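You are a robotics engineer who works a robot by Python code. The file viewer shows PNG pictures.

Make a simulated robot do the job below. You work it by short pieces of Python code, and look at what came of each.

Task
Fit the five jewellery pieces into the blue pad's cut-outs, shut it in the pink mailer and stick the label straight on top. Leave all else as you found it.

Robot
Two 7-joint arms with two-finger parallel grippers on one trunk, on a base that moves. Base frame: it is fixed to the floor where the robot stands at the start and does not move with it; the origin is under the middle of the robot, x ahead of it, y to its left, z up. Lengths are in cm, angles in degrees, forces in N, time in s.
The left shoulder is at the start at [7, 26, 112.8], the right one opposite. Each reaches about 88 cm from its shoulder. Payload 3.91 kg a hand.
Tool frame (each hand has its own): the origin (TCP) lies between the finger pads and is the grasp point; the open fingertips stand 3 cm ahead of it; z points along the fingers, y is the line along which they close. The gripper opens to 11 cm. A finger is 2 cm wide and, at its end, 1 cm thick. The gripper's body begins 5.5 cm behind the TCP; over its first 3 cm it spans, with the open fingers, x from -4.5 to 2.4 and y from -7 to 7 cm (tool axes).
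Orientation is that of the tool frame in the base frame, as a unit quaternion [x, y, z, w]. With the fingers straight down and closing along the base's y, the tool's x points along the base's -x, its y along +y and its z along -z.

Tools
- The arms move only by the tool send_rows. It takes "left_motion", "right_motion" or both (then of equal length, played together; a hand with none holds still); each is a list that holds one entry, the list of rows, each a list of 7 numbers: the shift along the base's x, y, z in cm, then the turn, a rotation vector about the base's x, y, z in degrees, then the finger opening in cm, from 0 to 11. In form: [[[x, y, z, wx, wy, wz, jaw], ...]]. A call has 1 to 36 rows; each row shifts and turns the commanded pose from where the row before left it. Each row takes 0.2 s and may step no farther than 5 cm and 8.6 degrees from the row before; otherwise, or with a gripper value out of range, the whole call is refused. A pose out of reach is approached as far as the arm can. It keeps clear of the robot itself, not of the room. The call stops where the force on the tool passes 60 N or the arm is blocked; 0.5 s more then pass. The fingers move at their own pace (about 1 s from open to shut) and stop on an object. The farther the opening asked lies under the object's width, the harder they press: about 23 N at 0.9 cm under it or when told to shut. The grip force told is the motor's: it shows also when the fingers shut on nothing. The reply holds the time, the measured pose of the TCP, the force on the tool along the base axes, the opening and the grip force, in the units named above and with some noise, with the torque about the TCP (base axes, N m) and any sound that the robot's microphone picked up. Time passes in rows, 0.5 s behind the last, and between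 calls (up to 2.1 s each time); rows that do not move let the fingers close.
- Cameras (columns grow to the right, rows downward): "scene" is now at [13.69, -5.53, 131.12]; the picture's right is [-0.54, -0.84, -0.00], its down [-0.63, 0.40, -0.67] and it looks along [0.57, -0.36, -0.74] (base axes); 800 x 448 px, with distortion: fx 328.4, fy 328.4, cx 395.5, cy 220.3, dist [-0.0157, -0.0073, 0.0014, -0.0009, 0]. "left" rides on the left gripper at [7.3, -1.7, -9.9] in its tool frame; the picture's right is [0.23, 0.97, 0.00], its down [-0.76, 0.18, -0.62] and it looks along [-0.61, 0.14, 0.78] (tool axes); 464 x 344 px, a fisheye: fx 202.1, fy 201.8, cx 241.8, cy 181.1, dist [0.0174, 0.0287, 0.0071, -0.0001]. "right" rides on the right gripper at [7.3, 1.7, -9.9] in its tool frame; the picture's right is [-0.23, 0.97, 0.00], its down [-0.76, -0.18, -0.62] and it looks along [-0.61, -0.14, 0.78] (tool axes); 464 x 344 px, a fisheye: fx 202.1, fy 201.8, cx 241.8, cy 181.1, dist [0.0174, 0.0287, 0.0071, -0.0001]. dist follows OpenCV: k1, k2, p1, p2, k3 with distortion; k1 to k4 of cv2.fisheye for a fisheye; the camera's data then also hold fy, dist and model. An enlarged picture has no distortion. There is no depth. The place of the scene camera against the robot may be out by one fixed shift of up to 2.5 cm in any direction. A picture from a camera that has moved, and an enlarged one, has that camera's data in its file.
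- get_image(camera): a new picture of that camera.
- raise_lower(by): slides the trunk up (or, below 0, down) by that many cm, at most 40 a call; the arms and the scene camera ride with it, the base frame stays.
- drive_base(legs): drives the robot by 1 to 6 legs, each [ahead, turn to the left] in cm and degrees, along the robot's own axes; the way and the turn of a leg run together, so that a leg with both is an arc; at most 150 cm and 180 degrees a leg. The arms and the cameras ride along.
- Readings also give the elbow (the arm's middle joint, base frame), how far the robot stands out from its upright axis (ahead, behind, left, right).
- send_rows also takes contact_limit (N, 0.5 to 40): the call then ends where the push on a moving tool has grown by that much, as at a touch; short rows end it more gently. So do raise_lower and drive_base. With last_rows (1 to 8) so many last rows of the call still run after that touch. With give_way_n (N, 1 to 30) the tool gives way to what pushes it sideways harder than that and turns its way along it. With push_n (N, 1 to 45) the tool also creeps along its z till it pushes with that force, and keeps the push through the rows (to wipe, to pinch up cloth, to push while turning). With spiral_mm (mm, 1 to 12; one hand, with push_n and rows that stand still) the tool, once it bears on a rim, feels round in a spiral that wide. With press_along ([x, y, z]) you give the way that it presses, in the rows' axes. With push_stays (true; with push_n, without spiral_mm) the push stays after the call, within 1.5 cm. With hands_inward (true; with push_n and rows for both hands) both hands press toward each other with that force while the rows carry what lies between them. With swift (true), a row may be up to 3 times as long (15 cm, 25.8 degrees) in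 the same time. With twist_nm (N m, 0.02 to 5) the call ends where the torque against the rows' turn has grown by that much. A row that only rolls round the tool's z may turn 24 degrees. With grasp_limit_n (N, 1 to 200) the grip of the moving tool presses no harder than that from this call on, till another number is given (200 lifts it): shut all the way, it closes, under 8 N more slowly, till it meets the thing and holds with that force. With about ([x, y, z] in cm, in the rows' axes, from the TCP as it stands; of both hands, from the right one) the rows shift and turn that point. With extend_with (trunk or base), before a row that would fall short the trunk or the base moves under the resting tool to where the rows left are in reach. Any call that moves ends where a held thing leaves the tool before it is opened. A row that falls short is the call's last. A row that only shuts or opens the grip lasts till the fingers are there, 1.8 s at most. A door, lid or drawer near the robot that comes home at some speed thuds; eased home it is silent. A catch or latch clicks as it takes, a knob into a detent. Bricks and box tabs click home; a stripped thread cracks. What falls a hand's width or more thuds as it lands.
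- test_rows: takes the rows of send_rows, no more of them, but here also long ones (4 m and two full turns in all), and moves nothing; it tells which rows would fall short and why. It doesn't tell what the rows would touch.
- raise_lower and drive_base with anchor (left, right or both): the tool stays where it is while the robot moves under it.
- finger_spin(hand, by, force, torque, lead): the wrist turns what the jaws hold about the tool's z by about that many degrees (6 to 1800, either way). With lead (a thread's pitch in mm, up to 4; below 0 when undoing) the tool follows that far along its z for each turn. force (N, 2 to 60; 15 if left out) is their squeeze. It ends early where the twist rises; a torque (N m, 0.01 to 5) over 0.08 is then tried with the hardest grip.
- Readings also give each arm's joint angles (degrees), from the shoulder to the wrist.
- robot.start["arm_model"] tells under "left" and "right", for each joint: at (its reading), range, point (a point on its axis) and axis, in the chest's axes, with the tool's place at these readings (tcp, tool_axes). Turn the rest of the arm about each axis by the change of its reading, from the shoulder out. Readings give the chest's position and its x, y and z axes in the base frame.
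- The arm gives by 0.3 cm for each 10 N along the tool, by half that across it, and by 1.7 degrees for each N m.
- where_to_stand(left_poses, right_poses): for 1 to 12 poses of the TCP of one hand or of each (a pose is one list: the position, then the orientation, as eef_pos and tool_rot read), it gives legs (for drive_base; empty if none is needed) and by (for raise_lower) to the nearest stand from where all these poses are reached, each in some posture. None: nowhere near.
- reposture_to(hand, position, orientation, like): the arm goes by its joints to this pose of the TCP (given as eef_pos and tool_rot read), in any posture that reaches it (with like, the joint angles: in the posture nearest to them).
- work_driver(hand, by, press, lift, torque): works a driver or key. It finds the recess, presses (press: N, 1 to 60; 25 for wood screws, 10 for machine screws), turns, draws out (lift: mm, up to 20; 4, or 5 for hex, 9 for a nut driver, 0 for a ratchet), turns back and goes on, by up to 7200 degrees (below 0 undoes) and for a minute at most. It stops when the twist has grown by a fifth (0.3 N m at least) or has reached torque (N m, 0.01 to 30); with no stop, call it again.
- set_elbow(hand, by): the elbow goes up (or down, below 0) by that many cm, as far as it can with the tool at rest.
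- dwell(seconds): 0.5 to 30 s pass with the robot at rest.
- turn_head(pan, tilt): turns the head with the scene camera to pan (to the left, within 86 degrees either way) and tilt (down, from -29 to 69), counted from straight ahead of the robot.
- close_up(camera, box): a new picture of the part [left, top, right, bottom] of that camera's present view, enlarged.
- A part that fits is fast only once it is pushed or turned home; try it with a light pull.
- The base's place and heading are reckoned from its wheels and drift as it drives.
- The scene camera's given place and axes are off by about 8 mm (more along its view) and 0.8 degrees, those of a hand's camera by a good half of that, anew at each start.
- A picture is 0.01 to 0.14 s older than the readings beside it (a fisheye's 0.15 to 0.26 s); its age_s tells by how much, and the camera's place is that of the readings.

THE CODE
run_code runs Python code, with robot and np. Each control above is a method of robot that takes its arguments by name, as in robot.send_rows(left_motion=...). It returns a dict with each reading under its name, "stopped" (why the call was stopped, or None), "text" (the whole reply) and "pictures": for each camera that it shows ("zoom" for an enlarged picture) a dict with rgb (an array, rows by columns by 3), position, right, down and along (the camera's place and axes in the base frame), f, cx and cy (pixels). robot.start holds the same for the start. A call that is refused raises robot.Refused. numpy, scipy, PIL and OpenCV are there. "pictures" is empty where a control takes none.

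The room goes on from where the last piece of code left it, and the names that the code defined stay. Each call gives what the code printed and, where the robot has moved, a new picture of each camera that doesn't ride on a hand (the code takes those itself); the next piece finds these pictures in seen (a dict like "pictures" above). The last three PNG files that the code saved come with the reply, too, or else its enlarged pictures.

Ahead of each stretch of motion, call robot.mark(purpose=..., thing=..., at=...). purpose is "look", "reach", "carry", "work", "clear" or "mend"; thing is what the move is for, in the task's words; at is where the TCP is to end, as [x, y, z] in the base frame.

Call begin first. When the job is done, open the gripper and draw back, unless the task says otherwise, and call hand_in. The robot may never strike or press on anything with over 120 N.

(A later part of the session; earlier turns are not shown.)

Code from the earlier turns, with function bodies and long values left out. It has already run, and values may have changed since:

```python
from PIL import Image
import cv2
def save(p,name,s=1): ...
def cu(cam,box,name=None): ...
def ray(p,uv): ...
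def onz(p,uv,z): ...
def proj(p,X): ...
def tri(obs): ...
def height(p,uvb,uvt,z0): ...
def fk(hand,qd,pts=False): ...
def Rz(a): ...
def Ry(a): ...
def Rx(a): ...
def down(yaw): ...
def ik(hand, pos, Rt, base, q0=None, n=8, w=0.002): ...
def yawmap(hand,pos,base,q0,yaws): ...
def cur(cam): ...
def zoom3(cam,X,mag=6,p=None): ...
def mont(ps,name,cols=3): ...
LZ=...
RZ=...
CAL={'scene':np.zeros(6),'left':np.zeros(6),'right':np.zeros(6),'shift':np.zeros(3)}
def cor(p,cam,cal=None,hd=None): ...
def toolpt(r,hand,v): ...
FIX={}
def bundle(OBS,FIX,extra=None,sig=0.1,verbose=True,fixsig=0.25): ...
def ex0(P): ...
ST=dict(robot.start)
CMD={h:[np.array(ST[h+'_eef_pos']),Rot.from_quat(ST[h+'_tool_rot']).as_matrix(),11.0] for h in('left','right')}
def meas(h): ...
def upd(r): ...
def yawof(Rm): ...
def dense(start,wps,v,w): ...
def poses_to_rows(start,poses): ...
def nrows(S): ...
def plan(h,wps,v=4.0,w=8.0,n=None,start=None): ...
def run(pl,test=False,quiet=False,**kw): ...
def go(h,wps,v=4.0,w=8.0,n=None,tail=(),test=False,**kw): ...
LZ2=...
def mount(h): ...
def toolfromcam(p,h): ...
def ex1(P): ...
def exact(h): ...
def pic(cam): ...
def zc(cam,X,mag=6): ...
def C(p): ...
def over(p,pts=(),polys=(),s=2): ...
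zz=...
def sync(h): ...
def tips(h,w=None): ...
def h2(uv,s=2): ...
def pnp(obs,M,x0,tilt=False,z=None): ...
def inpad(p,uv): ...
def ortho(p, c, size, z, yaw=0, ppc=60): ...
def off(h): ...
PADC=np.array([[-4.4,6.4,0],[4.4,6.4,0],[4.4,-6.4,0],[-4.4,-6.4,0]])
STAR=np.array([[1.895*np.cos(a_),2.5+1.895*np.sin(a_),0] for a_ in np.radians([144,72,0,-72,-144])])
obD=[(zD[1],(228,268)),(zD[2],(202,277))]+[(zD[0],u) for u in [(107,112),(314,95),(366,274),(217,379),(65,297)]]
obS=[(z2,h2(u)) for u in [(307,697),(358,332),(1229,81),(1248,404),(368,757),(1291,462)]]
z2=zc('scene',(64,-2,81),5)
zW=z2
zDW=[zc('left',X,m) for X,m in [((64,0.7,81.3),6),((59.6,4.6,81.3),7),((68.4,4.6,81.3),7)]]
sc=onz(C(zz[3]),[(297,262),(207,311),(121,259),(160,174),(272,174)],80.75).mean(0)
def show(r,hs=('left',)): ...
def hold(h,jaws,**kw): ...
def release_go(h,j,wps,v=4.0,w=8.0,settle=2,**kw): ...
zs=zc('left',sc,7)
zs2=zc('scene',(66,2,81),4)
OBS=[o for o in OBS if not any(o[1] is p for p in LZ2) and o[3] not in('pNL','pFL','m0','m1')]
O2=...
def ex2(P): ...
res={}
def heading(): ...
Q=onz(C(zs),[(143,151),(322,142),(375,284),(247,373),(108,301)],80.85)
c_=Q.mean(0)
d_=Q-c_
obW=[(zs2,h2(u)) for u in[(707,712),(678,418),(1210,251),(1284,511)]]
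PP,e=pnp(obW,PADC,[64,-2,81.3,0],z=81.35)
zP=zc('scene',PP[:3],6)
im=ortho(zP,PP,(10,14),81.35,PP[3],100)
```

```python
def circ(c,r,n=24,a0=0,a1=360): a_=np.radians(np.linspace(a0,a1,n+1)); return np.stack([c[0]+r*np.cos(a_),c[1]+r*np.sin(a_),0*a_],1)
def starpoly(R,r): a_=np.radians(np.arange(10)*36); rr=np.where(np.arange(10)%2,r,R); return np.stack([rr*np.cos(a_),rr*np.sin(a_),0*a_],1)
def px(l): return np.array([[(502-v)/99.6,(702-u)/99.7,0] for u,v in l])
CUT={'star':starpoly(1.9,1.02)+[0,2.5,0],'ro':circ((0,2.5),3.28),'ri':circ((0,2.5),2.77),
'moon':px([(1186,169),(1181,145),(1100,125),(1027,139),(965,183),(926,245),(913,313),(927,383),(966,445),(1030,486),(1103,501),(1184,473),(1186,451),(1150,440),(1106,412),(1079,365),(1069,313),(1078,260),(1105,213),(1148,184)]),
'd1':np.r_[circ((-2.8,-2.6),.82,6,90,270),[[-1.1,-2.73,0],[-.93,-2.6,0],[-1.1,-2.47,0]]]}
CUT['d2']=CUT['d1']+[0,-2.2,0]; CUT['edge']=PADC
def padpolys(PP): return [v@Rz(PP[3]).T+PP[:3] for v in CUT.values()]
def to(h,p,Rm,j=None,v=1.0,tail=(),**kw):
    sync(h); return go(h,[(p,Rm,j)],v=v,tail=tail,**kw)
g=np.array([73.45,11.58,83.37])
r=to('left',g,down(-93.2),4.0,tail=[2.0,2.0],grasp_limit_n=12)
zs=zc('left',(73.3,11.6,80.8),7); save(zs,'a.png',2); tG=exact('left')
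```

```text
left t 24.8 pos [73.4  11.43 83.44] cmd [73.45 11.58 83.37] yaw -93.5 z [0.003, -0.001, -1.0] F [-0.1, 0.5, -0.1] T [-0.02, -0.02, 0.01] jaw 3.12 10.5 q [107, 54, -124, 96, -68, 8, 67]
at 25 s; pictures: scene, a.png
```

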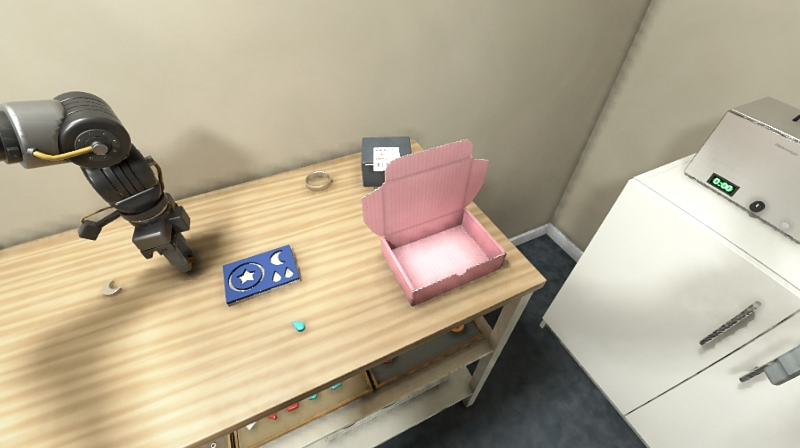

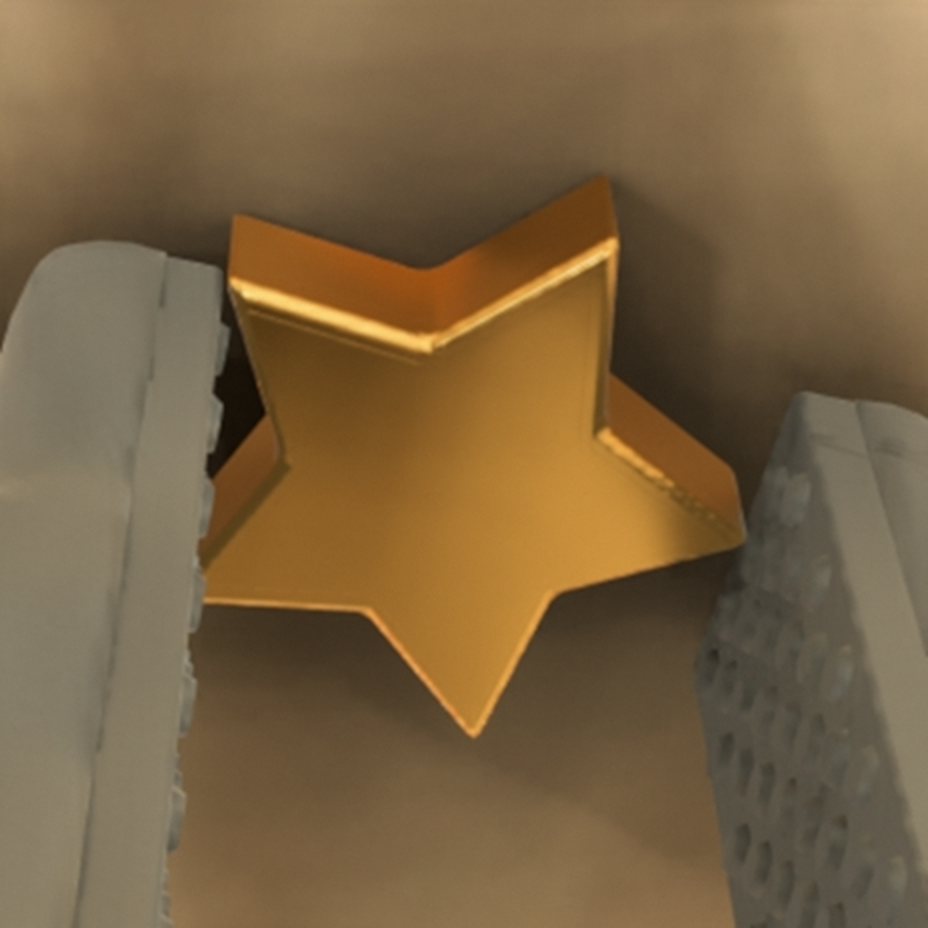

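```python
SP=np.array([[1.75*np.cos(a_),1.75*np.sin(a_),0] for a_ in np.radians([144,72,0,-72,-144])])
SM=np.r_[SP[:4]+[0,0,.87],SP[:2]]
x,e=pnp([(zs,h2(u)) for u in[(228,281),(620,240),(748,540),(474,740),(234,212),(608,175)]],SM,[73,11,80,0],z=79.97);print(x,e)
def inhand(x,t): return t[1].T@(x[:3]-t[0]),t[1].T@Rz(x[3])
def tcpfor(ih,pos,yaw): Rt=Rz(yaw)@ih[1].T; return np.array(pos)-Rt@ih[0],Rt
IH=inhand(x,tG); PP=np.array([64.0,-1.67,81.37,-0.45])
def cutpos(PP,l): return PP[:3]+Rz(PP[3])@np.array([l[0],l[1],0])
tp,Rt=tcpfor(IH,cutpos(PP,(0,2.5)),PP[3]);print(tp,yawof(Rt))
robot.mark(purpose='carry',thing='star jewellery piece',at=[float(v) for v in tp-[0,0,.4]])
def carry(h,tp,Rt,zc_=86.6,v=3.5,hover=0.3):
    p0=CMD[h][0]; j=CMD[h][2]
    return go(h,[((p0[0],p0[1],zc_),None,None,2.0),((tp[0],tp[1],zc_),Rt,None,1.5),(tp+[0,0,hover],Rt,None)],v=v,tail=[j,j])
sync('left'); r=carry('left',tp,Rt)
zs=zc('left',tp-[0,0,3],6); zw=zc('left',tp-[0,0,3],2.1); tH=exact('left')
def held(ih,t,poly): return (poly@ih[1].T+ih[0])@t[1].T+t[0]
Image.fromarray(over(zs,polys=[padpolys(PP)[0],held(IH,tH,starpoly(1.75,.93))])).save('a.png'); Image.fromarray(over(zw,polys=padpolys(PP))).save('b.png')
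```

```text
[73.24 11.53 79.97 -2.01] [0.01 0.02 0.02 0.01 0.02 0.03]
[64.18  0.73 84.84] -91.97818541989172
left t 26.7 pos [63.97  0.88 85.19] cmd [64.18  0.73 85.14] yaw -91.8 z [0.006, -0.003, -1.0] F [0.6, 0.0, -0.5] T [-0.01, 0.0, -0.01] jaw 3.12 10.7 q [105, 43, -117, 113, -70, 4, 96]
at 27 s; pictures: scene, a.png, b.png
```

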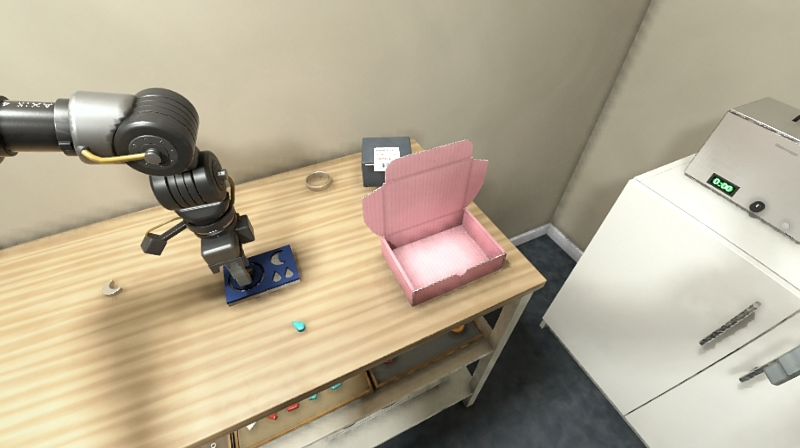

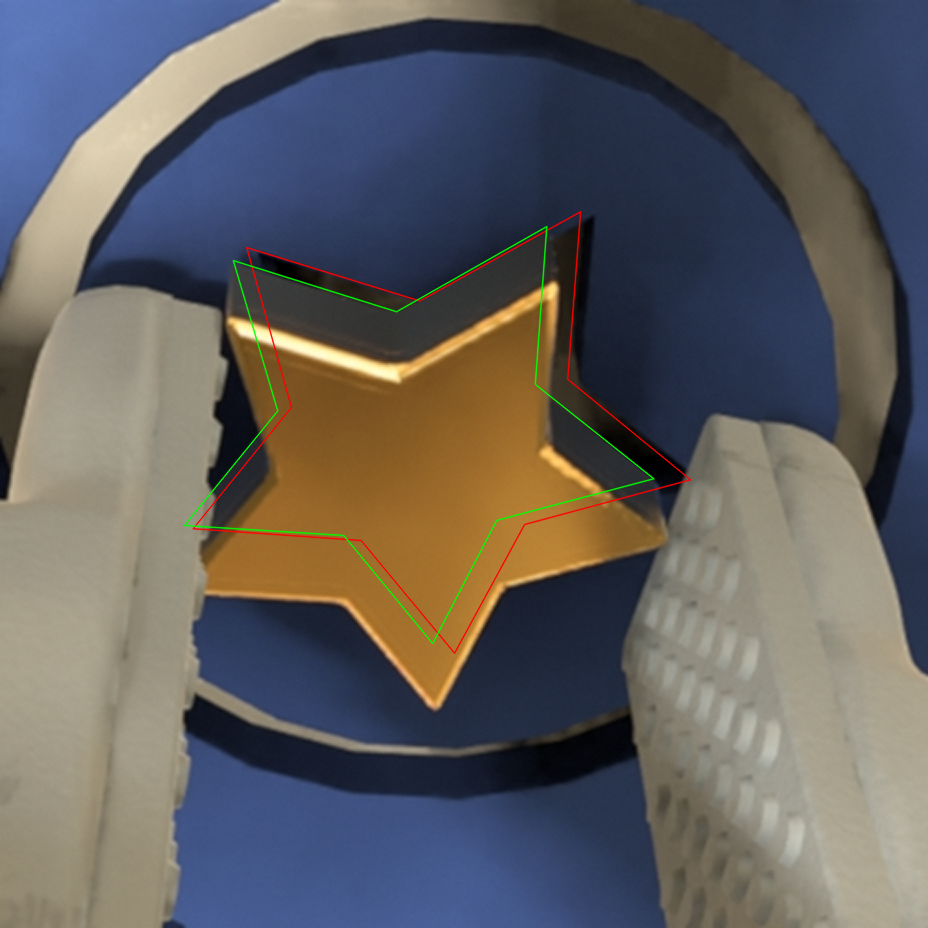

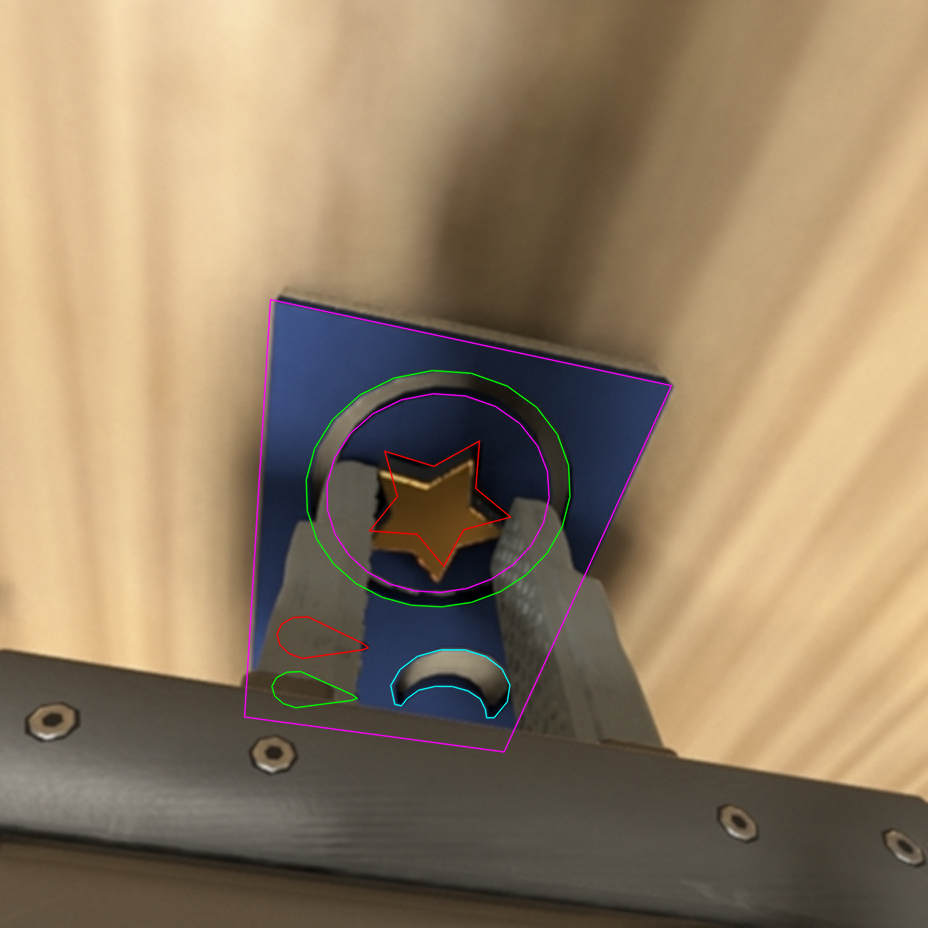

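```python
robot.mark(purpose='work',thing='star jewellery piece',at=[float(v) for v in tp-[0,0,.4]])
PP,e=pnp([(zs,h2((258,252))),(zs,h2((595,215))),(zw,h2((274,300))),(zw,h2((675,386)))],[CUT['star'][4],CUT['star'][2],PADC[0],PADC[1]],PP,z=81.37);print(PP,e)
def piece(ih,t):
    Rm=t[1]@ih[1]; return t[0]+t[1]@ih[0],np.degrees(np.arctan2(Rm[1,0],Rm[0,0]))
def aim(h,ih,pos,yaw,rows=1,settle=2,**kw):
    t=exact(h); p,y=piece(ih,t); dy=(yaw-y+180)%360-180 if yaw is not None else 0
    if abs(dy)<0.6: dy=0
    Rt=Rz(dy)@t[1]; tp=np.array(pos)-Rt@ih[0]; sync(h); j=CMD[h][2]
    r=go(h,[(tp,Rt,None)],n=rows,tail=[j]*settle,**kw)
    p,y=piece(ih,exact(h)); print('   piece err',p-pos,None if yaw is None else round((y-yaw+180)%360-180,2)); return r
cp=cutpos(PP,(0,2.5)); print(piece(IH,tH),cp)
r=aim('left',IH,cp+[0,0,0.1],PP[3],rows=2,contact_limit=4)
zs=zc('left',cp,6); tH=exact('left')
Image.fromarray(over(zs,polys=[padpolys(PP)[0],held(IH,tH,starpoly(1.75,.93))])).save('a.png')
```

```text
[64.09 -1.68 81.37 -0.42] [0.01 0.01 0.01 0.01]
(array([63.81,  0.97, 81.72]), np.float64(-0.308644518916222)) [64.11  0.82 81.37]
left t 27.7 pos [64.31  0.78 84.89] cmd [64.27  0.73 84.94] yaw -91.9 z [0.007, -0.003, -1.0] F [0.4, 0.3, 0.1] T [-0.01, -0.01, 0.03] jaw 3.12 10.5 q [105, 43, -117, 112, -70, 4, 95]
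   piece err [ 0.05  0.04 -0.05] -0.0
at 28 s; pictures: scene, a.png
```

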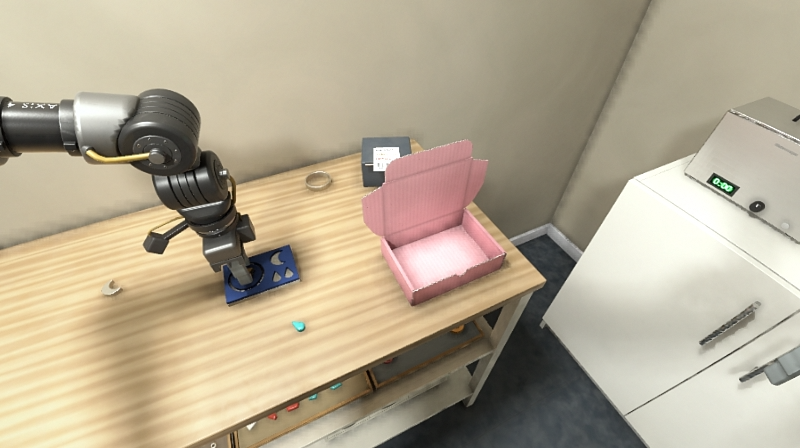

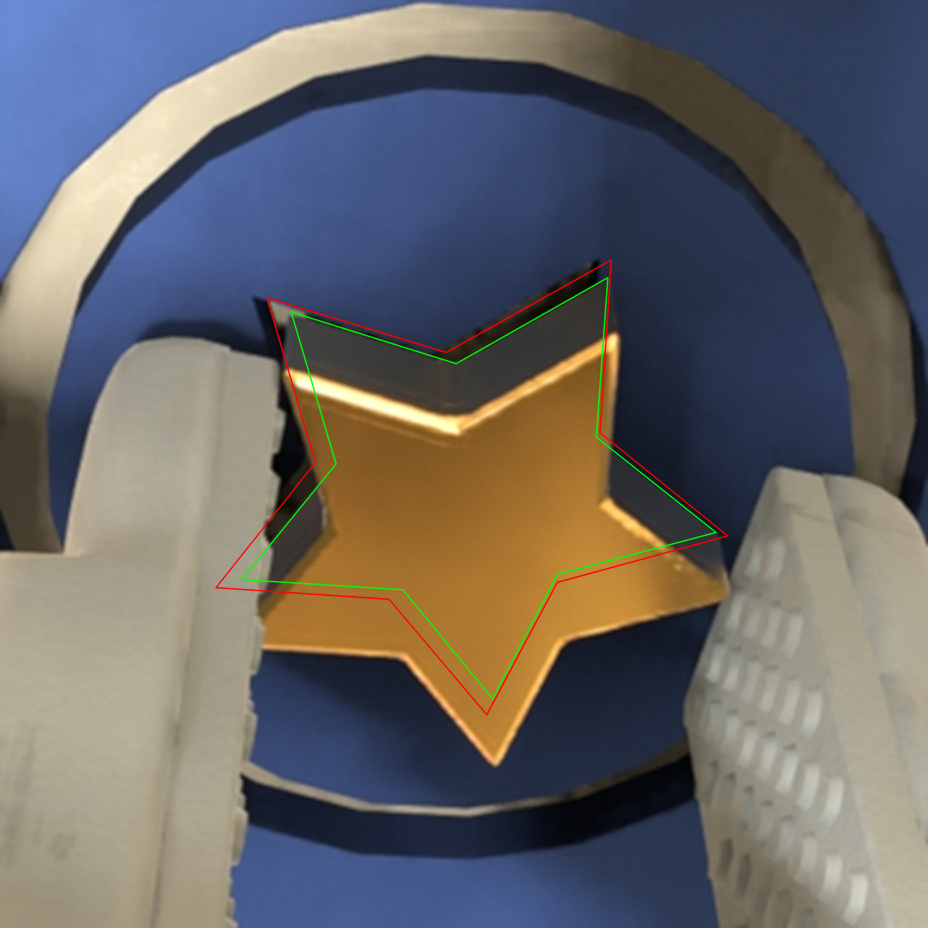

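```python
def refine(obs,M,PP):
    d=np.mean([onz(C(p),uv,PP[2])-(Rz(PP[3])@m+PP[:3]) for (p,uv),m in zip(obs,M)],0); o=PP.copy(); o[:2]+=d[:2]; print('pad',o); return o
PP=refine([(zs,h2((253,297))),(zs,h2((599,259)))],[CUT['star'][4],CUT['star'][2]],PP)
def insert(h,ih,cp,depth,lim=4):
    t=exact(h); p,y=piece(ih,t); d=cp-p; sync(h); p0,Rm,j=CMD[h]; p1=p0+[d[0],d[1],0]; print('shift',d)
    n=int(np.ceil((depth-d[2])/0.15)); ps=[(p1,Rm,j)]+[(p1+[0,0,(d[2]-depth)*(k+1)/n],Rm,j) for k in range(n)]
    r=run({h:ps+[ps[-1]]},contact_limit=lim); print('   piece vs cut-out',piece(ih,exact(h))[0]-cp); return r
cp=cutpos(PP,(0,2.5)); r=insert('left',IH,cp,0.42)
zs=zc('left',cp,6); tH=exact('left')
Image.fromarray(over(zs,polys=[padpolys(PP)[0],held(IH,tH,starpoly(1.75,.93)+[0,0,.87])])).save('a.png')
```

```text
pad [64.01 -1.69 81.37 -0.42]
shift [-0.13 -0.06 -0.05]
left t 29.1 pos [64.28  0.53 84.4 ] cmd [64.18  0.72 84.42] yaw -91.9 z [0.006, -0.004, -1.0] F [0.1, 0.2, -0.3] T [-0.03, 0.03, -0.03] jaw 3.12 11.2 q [104, 43, -117, 112, -70, 3, 96]
   piece vs cut-out [ 0.09 -0.2  -0.44]
at 29 s; pictures: scene, a.png
```

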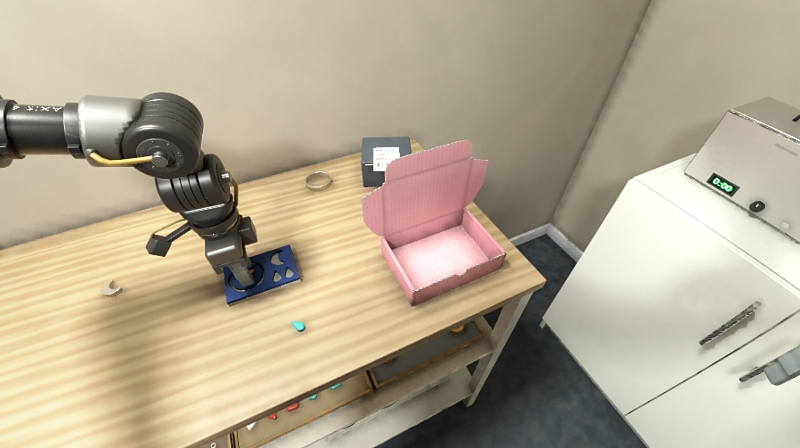

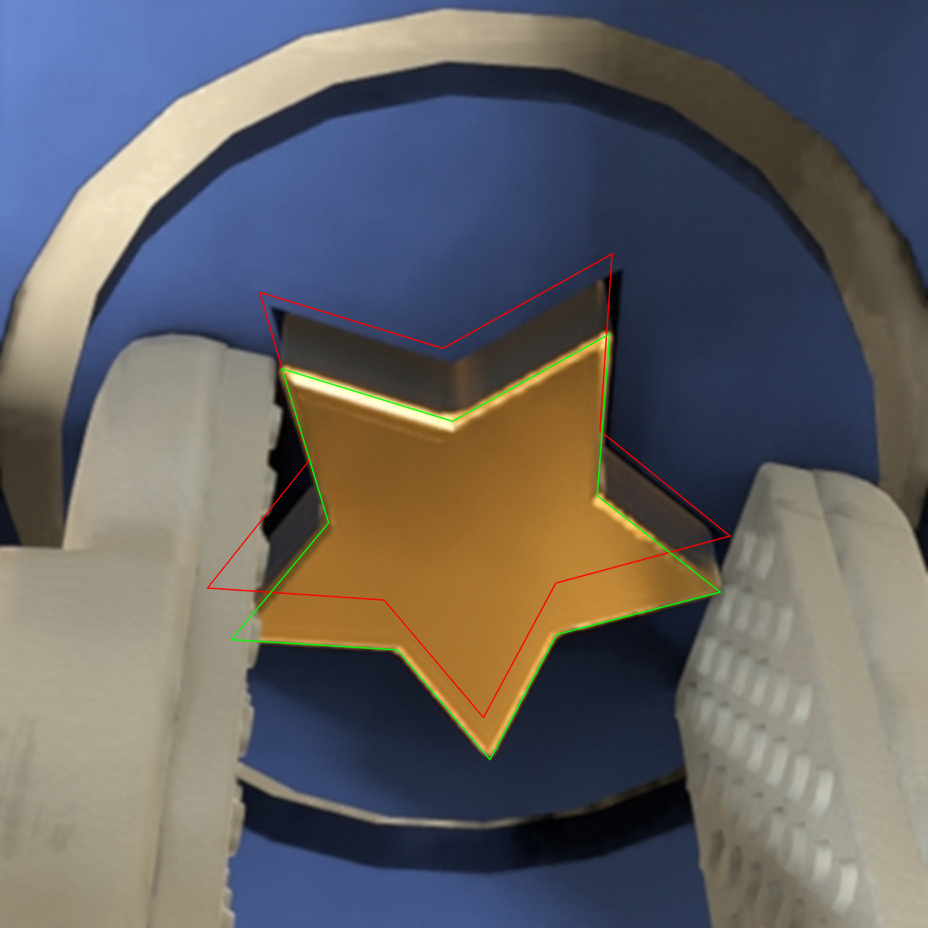

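```python
robot.mark(purpose='clear',thing='star jewellery piece',at=[64.2,0.6,84.4])
hold('left',[3.9],quiet=True)
mc=np.array([72.7,24.25])
robot.mark(purpose='reach',thing='moon jewellery piece',at=[72.7,24.25,83.4])
sync('left');p0=CMD['left'][0]
r=go('left',[((p0[0],p0[1],87),None,3.9,1.8),((71.5,21,86.5),down(-60),4.8,3),((mc[0],mc[1],84.6),down(-57),4.8)],v=4,tail=[4.8,4.8])
zs=zc('left',(72.7,24.3,80.8),7); zP=zc('scene',PP[:3],6)
save(zs,'a.png',2); Image.fromarray(over(zP,polys=[padpolys(PP)[k] for k in(3,4,5,6)]+[starpoly(1.75,.93)@Rz(PP[3]).T+cutpos(PP,(0,2.5))+[0,0,.28]])).save('b.png')
Image.fromarray(ortho(zs,mc,(5,5),80.85,33,160)).save('c.png')
```

```text
left t 32.2 pos [72.59 24.31 84.75] cmd [72.7  24.25 84.6 ] yaw -57.1 z [-0.005, 0.002, -1.0] F [-0.1, 0.0, 0.1] T [-0.01, 0.02, 0.02] jaw 4.73 0.1 q [112, 71, -125, 96, -76, 6, 87]
at 32 s; pictures: scene, a.png, b.png, c.png
```

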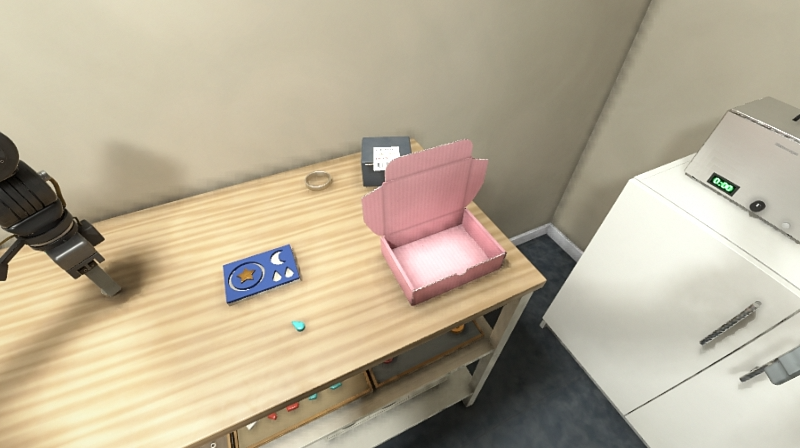

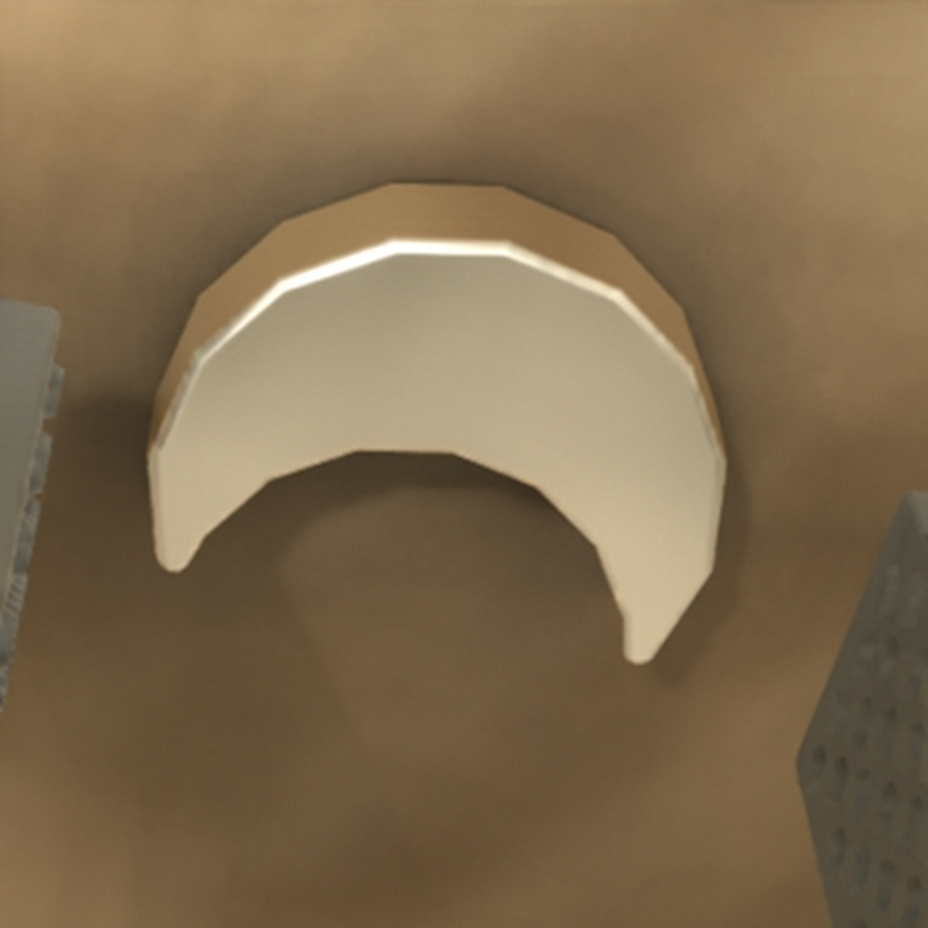

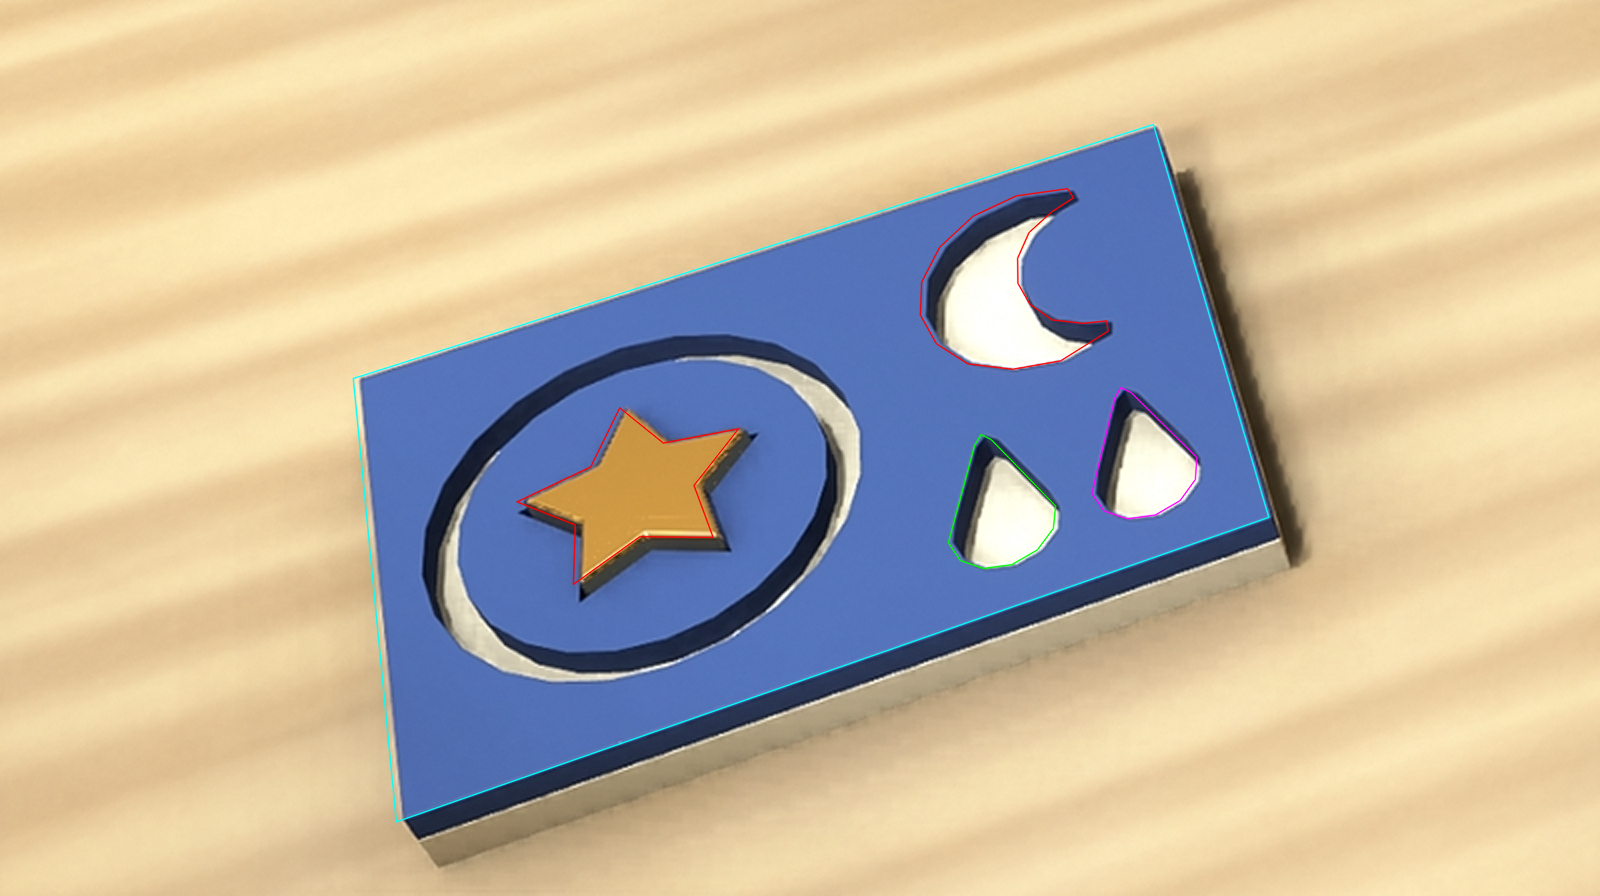

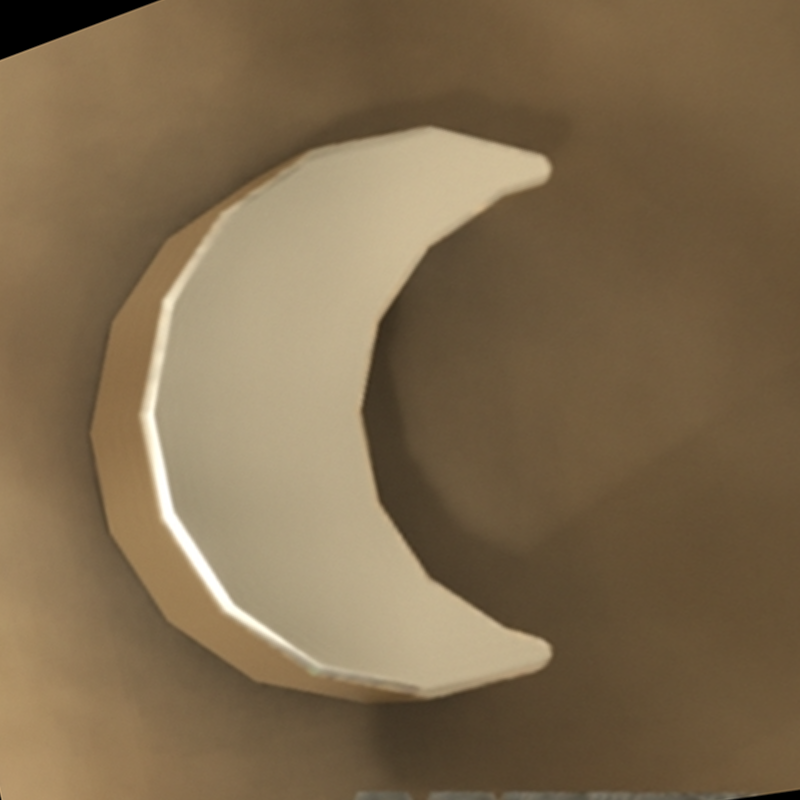

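```python
PP,e=pnp([(zP,h2(u)) for u in[(402,821),(360,379),(1157,126),(1273,517)]],PADC,PP,z=81.37);print(PP,e)
mc3=np.r_[mc,0]+Rz(33)@[-.08,-.175,0]
MOON=np.array([[(413-v)/160,(428-u)/160,0] for u,v in [(552,170),(545,155),(430,126),(310,151),(220,211),(162,298),(141,414),(161,517),(222,611),(312,674),(430,699),(545,668),(553,652),(502,627),(428,578),(380,502),(362,411),(379,322),(429,247),(500,199)]])
r=to('left',np.array([mc3[0],mc3[1],83.38]),down(-57),4.2,tail=[2.4,2.4],grasp_limit_n=10)
zs=zc('left',(72.7,24.3,80.8),7); tG=exact('left')
def oover(p,c,size,z,yaw,ppc,polys):
    im=ortho(p,c,size,z,yaw,ppc).copy()
    for k,pl_ in enumerate(polys):
        u=np.stack([size[1]*ppc/2-pl_[:,1]*ppc,size[0]*ppc/2-pl_[:,0]*ppc],1); cv2.polylines(im,[np.round(u*16).astype(np.int32)],True,[(255,0,0),(0,255,0),(255,0,255)][k%3],1,cv2.LINE_AA,4)
    return im
Image.fromarray(oover(zs,mc3,(5,5),80.85,33,160,[MOON])).save('a.png')
```

```text
[63.96 -1.77 81.37 -0.44] [0.02 0.03 0.03 0.02]
left t 34.3 pos [72.71 24.12 83.2 ] cmd [72.73 24.06 83.38] yaw -56.6 z [0.001, -0.001, -1.0] F [0.5, 0.0, 0.9] T [-0.03, 0.03, -0.03] jaw 3.51 7.8 q [110, 70, -125, 96, -73, 5, 88]
at 34 s; pictures: scene, a.png
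```

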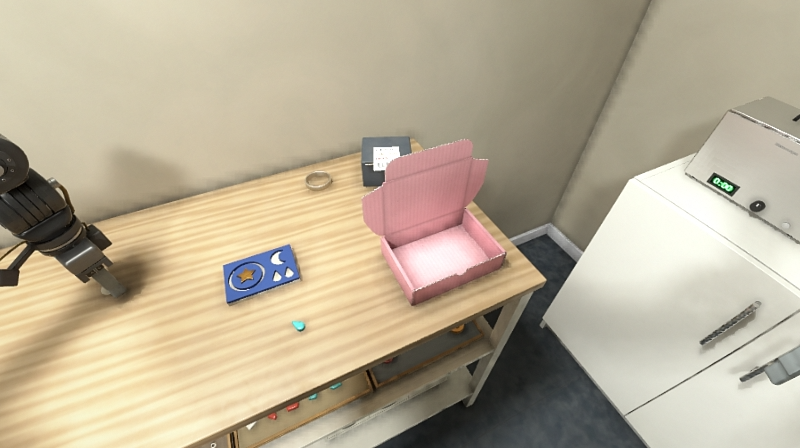

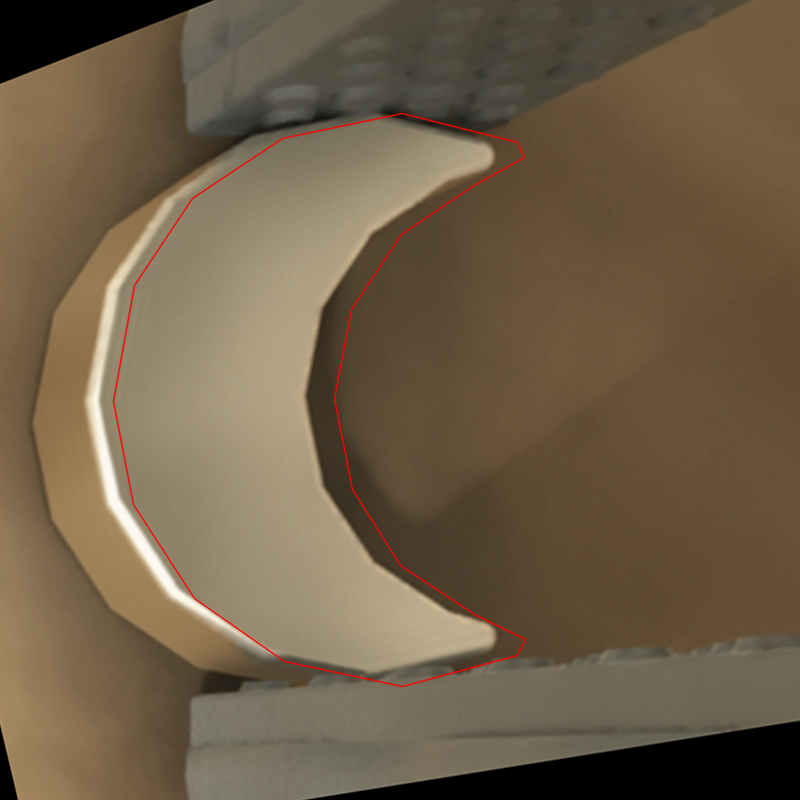

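```python
def exact(h):
    t,Rt=toolfromcam(cur(h)['pictures'][h],h); return (t+np.array(ST[h+'_eef_pos']))/2,Rt
def zc(cam,X,mag=6):
    p=dict(zoom3(cam,X,mag,cor(pic(cam),cam))); p['hd']=0; p['cam']=cam
    if cam!='scene': p['position']=p['position']+(np.array(ST[cam+'_eef_pos'])-toolfromcam(p,cam)[0])/2
    return p
print(ST['left_eef_pos'],tG[0])
# moon's pose as seen, re-expressed with the averaged hand pose
Xs=[np.r_[mc3[:2],80.85]+Rz(33)@[(400-v)/160,(400-u)/160,0] for u,v in[(494,156),(496,637),(85,401),(305,396)]]
uv=[proj(C(zs),X) for X in Xs]; zs['position']=zs['position']+(np.array(ST['left_eef_pos'])-tG[0])/2; tG=exact('left')
x,e=pnp([(zs,u) for u in uv],MOON[[0,12,6,16]]+[0,0,.88],[72,24,80,33],z=79.97);print(x,e,pnp([(zs,u) for u in uv],MOON[[0,12,6,16]]+[0,0,.88],[72,24,80,33]))
IH=inhand(x,tG); cp=cutpos(PP,(1.9,-4.0)); tp,Rt=tcpfor(IH,cp,PP[3]);print(tp,yawof(Rt))
robot.mark(purpose='carry',thing='moon jewellery piece',at=[float(v) for v in tp-[0,0,.3]])
def carry(h,tp,Rt,zc_=86.6,v=4,hover=0.3):
    p0=CMD[h][0]; j=CMD[h][2]
    return go(h,[((p0[0],p0[1],zc_),None,None,2.0),((tp[0],tp[1],zc_),Rt,None,1.5),(tp+[0,0,hover],Rt,None)],v=v,tail=[j,j,j])
sync('left'); r=carry('left',tp,Rt)
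def check(cp,poly,key,name='a.png'):
    global zs,tH
    zs=zc('left',cp,6); tH=exact('left')
    im=over(zs,polys=[CUT[key]@Rz(PP[3]).T+PP[:3],held(IH,tH,poly),PADC@Rz(PP[3]).T+PP[:3]])
    Image.fromarray(np.clip(255*(im/255.)**.75,0,255).astype(np.uint8)).save(name); print('piece-cut',piece(IH,tH)[0]-cp,piece(IH,tH)[1]-PP[3])
check(cp,MOON,'moon')
```

```text
[72.75, 23.94, 83.25] [72.71 24.12 83.2 ]
[72.67 24.12 79.97 33.16] [0.   0.   0.   0.01] (array([72.67, 24.11, 79.96, 33.16]), array([0.  , 0.  , 0.  , 0.01]))
[65.84 -5.89 84.63] -90.20500633797909
left t 37.2 pos [65.82 -5.91 84.98] cmd [65.84 -5.89 84.93] yaw -90.3 z [0.003, 0.0, -1.0] F [-0.4, 0.2, -0.4] T [0.0, -0.01, -0.02] jaw 3.5 8.9 q [103, 33, -116, 101, -70, 7, 97]
piece-cut [-0.01 -0.02  0.35] -0.07817074837139493
at 37 s; pictures: scene, a.png
```

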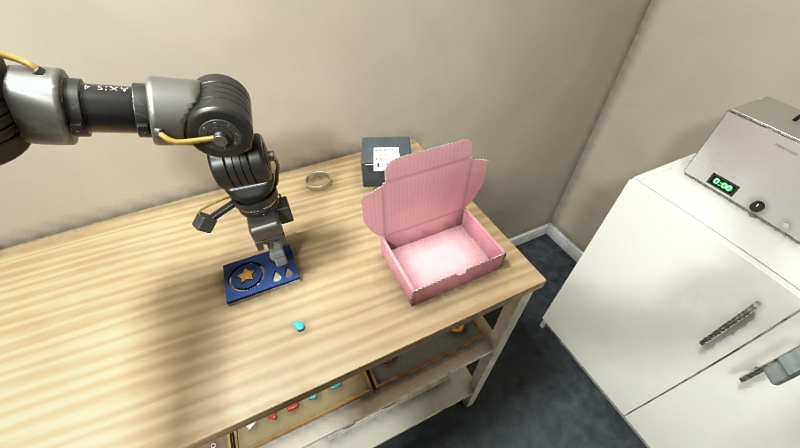

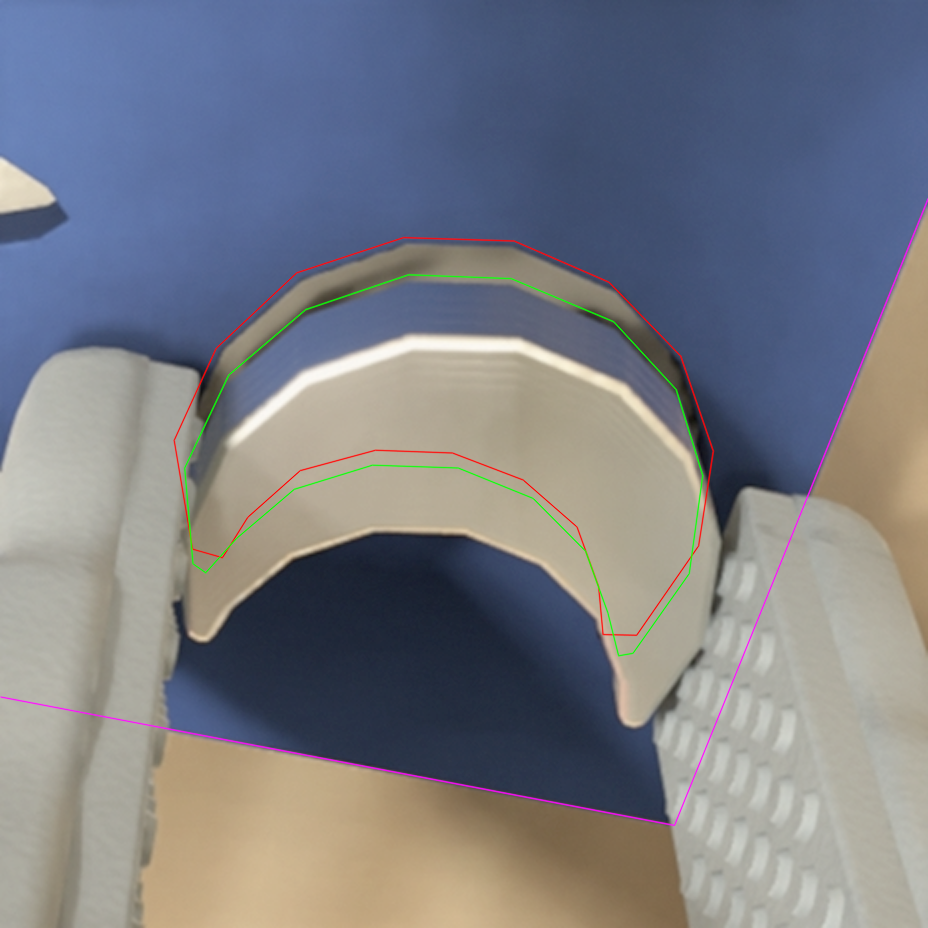

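```python
robot.mark(purpose='work',thing='moon jewellery piece',at=[float(v) for v in tp-[0,0,.3]])
r=insert('left',IH,cp+[0.01,-0.025,0],0.28); check(cp,MOON+[0,0,.88],'moon')
zd=zc('scene',(50.7,-5.4,80.8),10); Image.fromarray(ortho(zd,(50.7,-5.4),(4,4),80.85,25,160)).save('b.png')
```

```text
shift [ 0.02 -0.01 -0.35]
left t 38.8 pos [65.97 -5.88 84.46] cmd [65.84 -5.92 84.35] yaw -90.2 z [0.001, -0.001, -1.0] F [-0.9, -1.1, 0.9] T [0.0, 0.05, 0.0] jaw 3.5 9.1 q [103, 33, -116, 100, -69, 7, 96]
   piece vs cut-out [ 0.12  0.03 -0.17]
piece-cut [ 0.13  0.01 -0.17] 0.010859708310764715
at 39 s; pictures: scene, a.png, b.png
```

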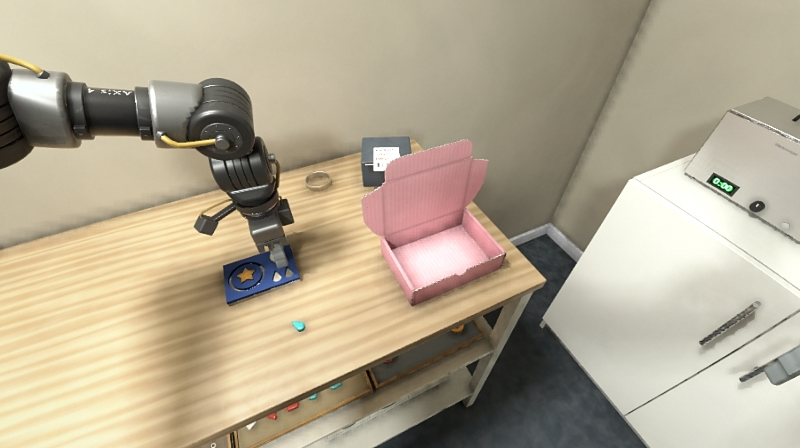

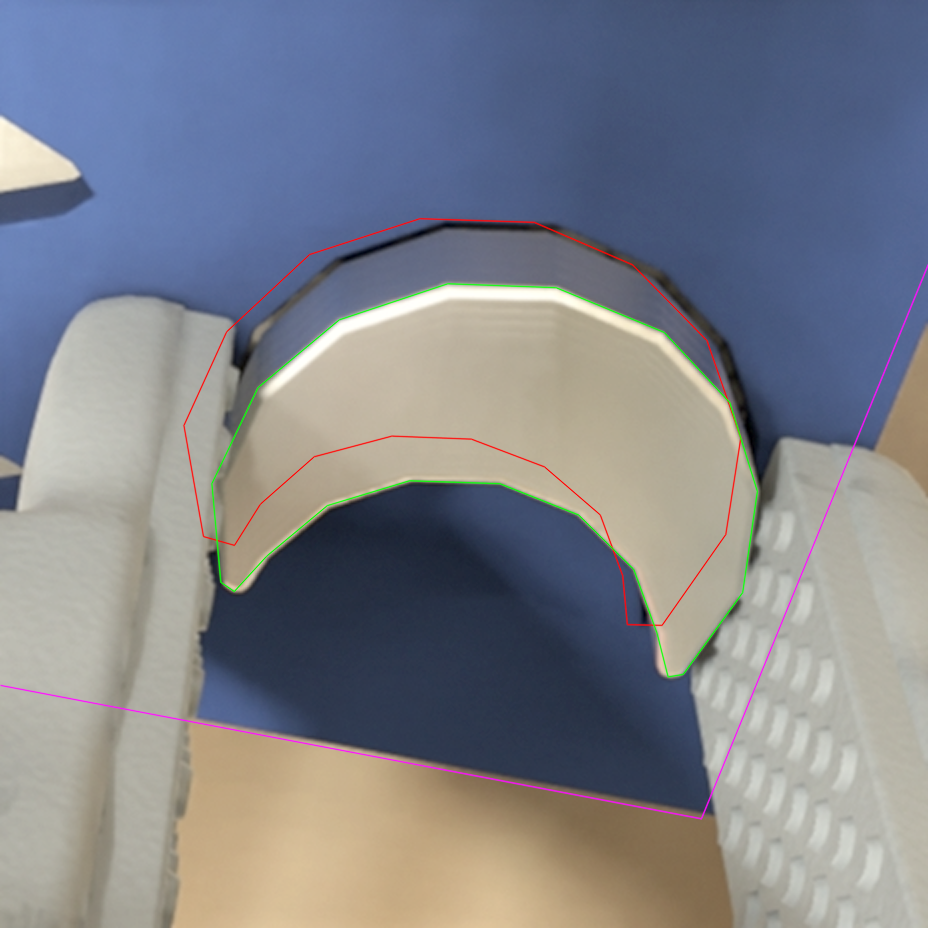

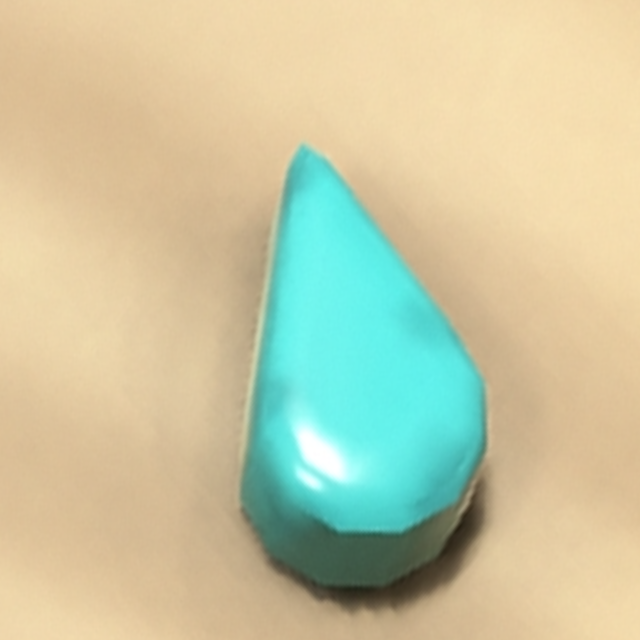

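```python
robot.mark(purpose='clear',thing='moon jewellery piece',at=[65.9,-5.9,84.4])
hold('left',[4.2],quiet=True)
dc=np.array([50.3,-5.95])
robot.mark(purpose='reach',thing='drop jewellery piece',at=[50.3,-5.95,83.4])
p0=CMD['left'][0]
r=go('left',[((p0[0],p0[1],87),None,4.2,1.8),((53,-5.95,86.5),down(-137),2.8,2.5),((dc[0],dc[1],84.6),down(-141),2.8)],v=4,tail=[2.8]*3)
zs=zc('left',(50.7,-5.4,80.8),8); zP=zc('scene',PP[:3],6)
Image.fromarray(over(zP,polys=[padpolys(PP)[k] for k in(4,5,6)]+[MOON@Rz(PP[3]).T+cutpos(PP,(1.9,-4))+[0,0,.28]])).save('b.png')
Image.fromarray(ortho(zs,dc,(5,4),80.85,39,160)).save('c.png')
```

```text
left t 42.1 pos [50.34 -5.99 84.59] cmd [50.3  -5.95 84.6 ] yaw -141.3 z [0.001, 0.003, -1.0] F [0.1, -1.1, -0.3] T [0.0, 0.01, 0.0] jaw 2.92 0.1 q [105, 26, -115, 131, -68, -2, 81]
at 42 s; pictures: scene, b.png, c.png
```

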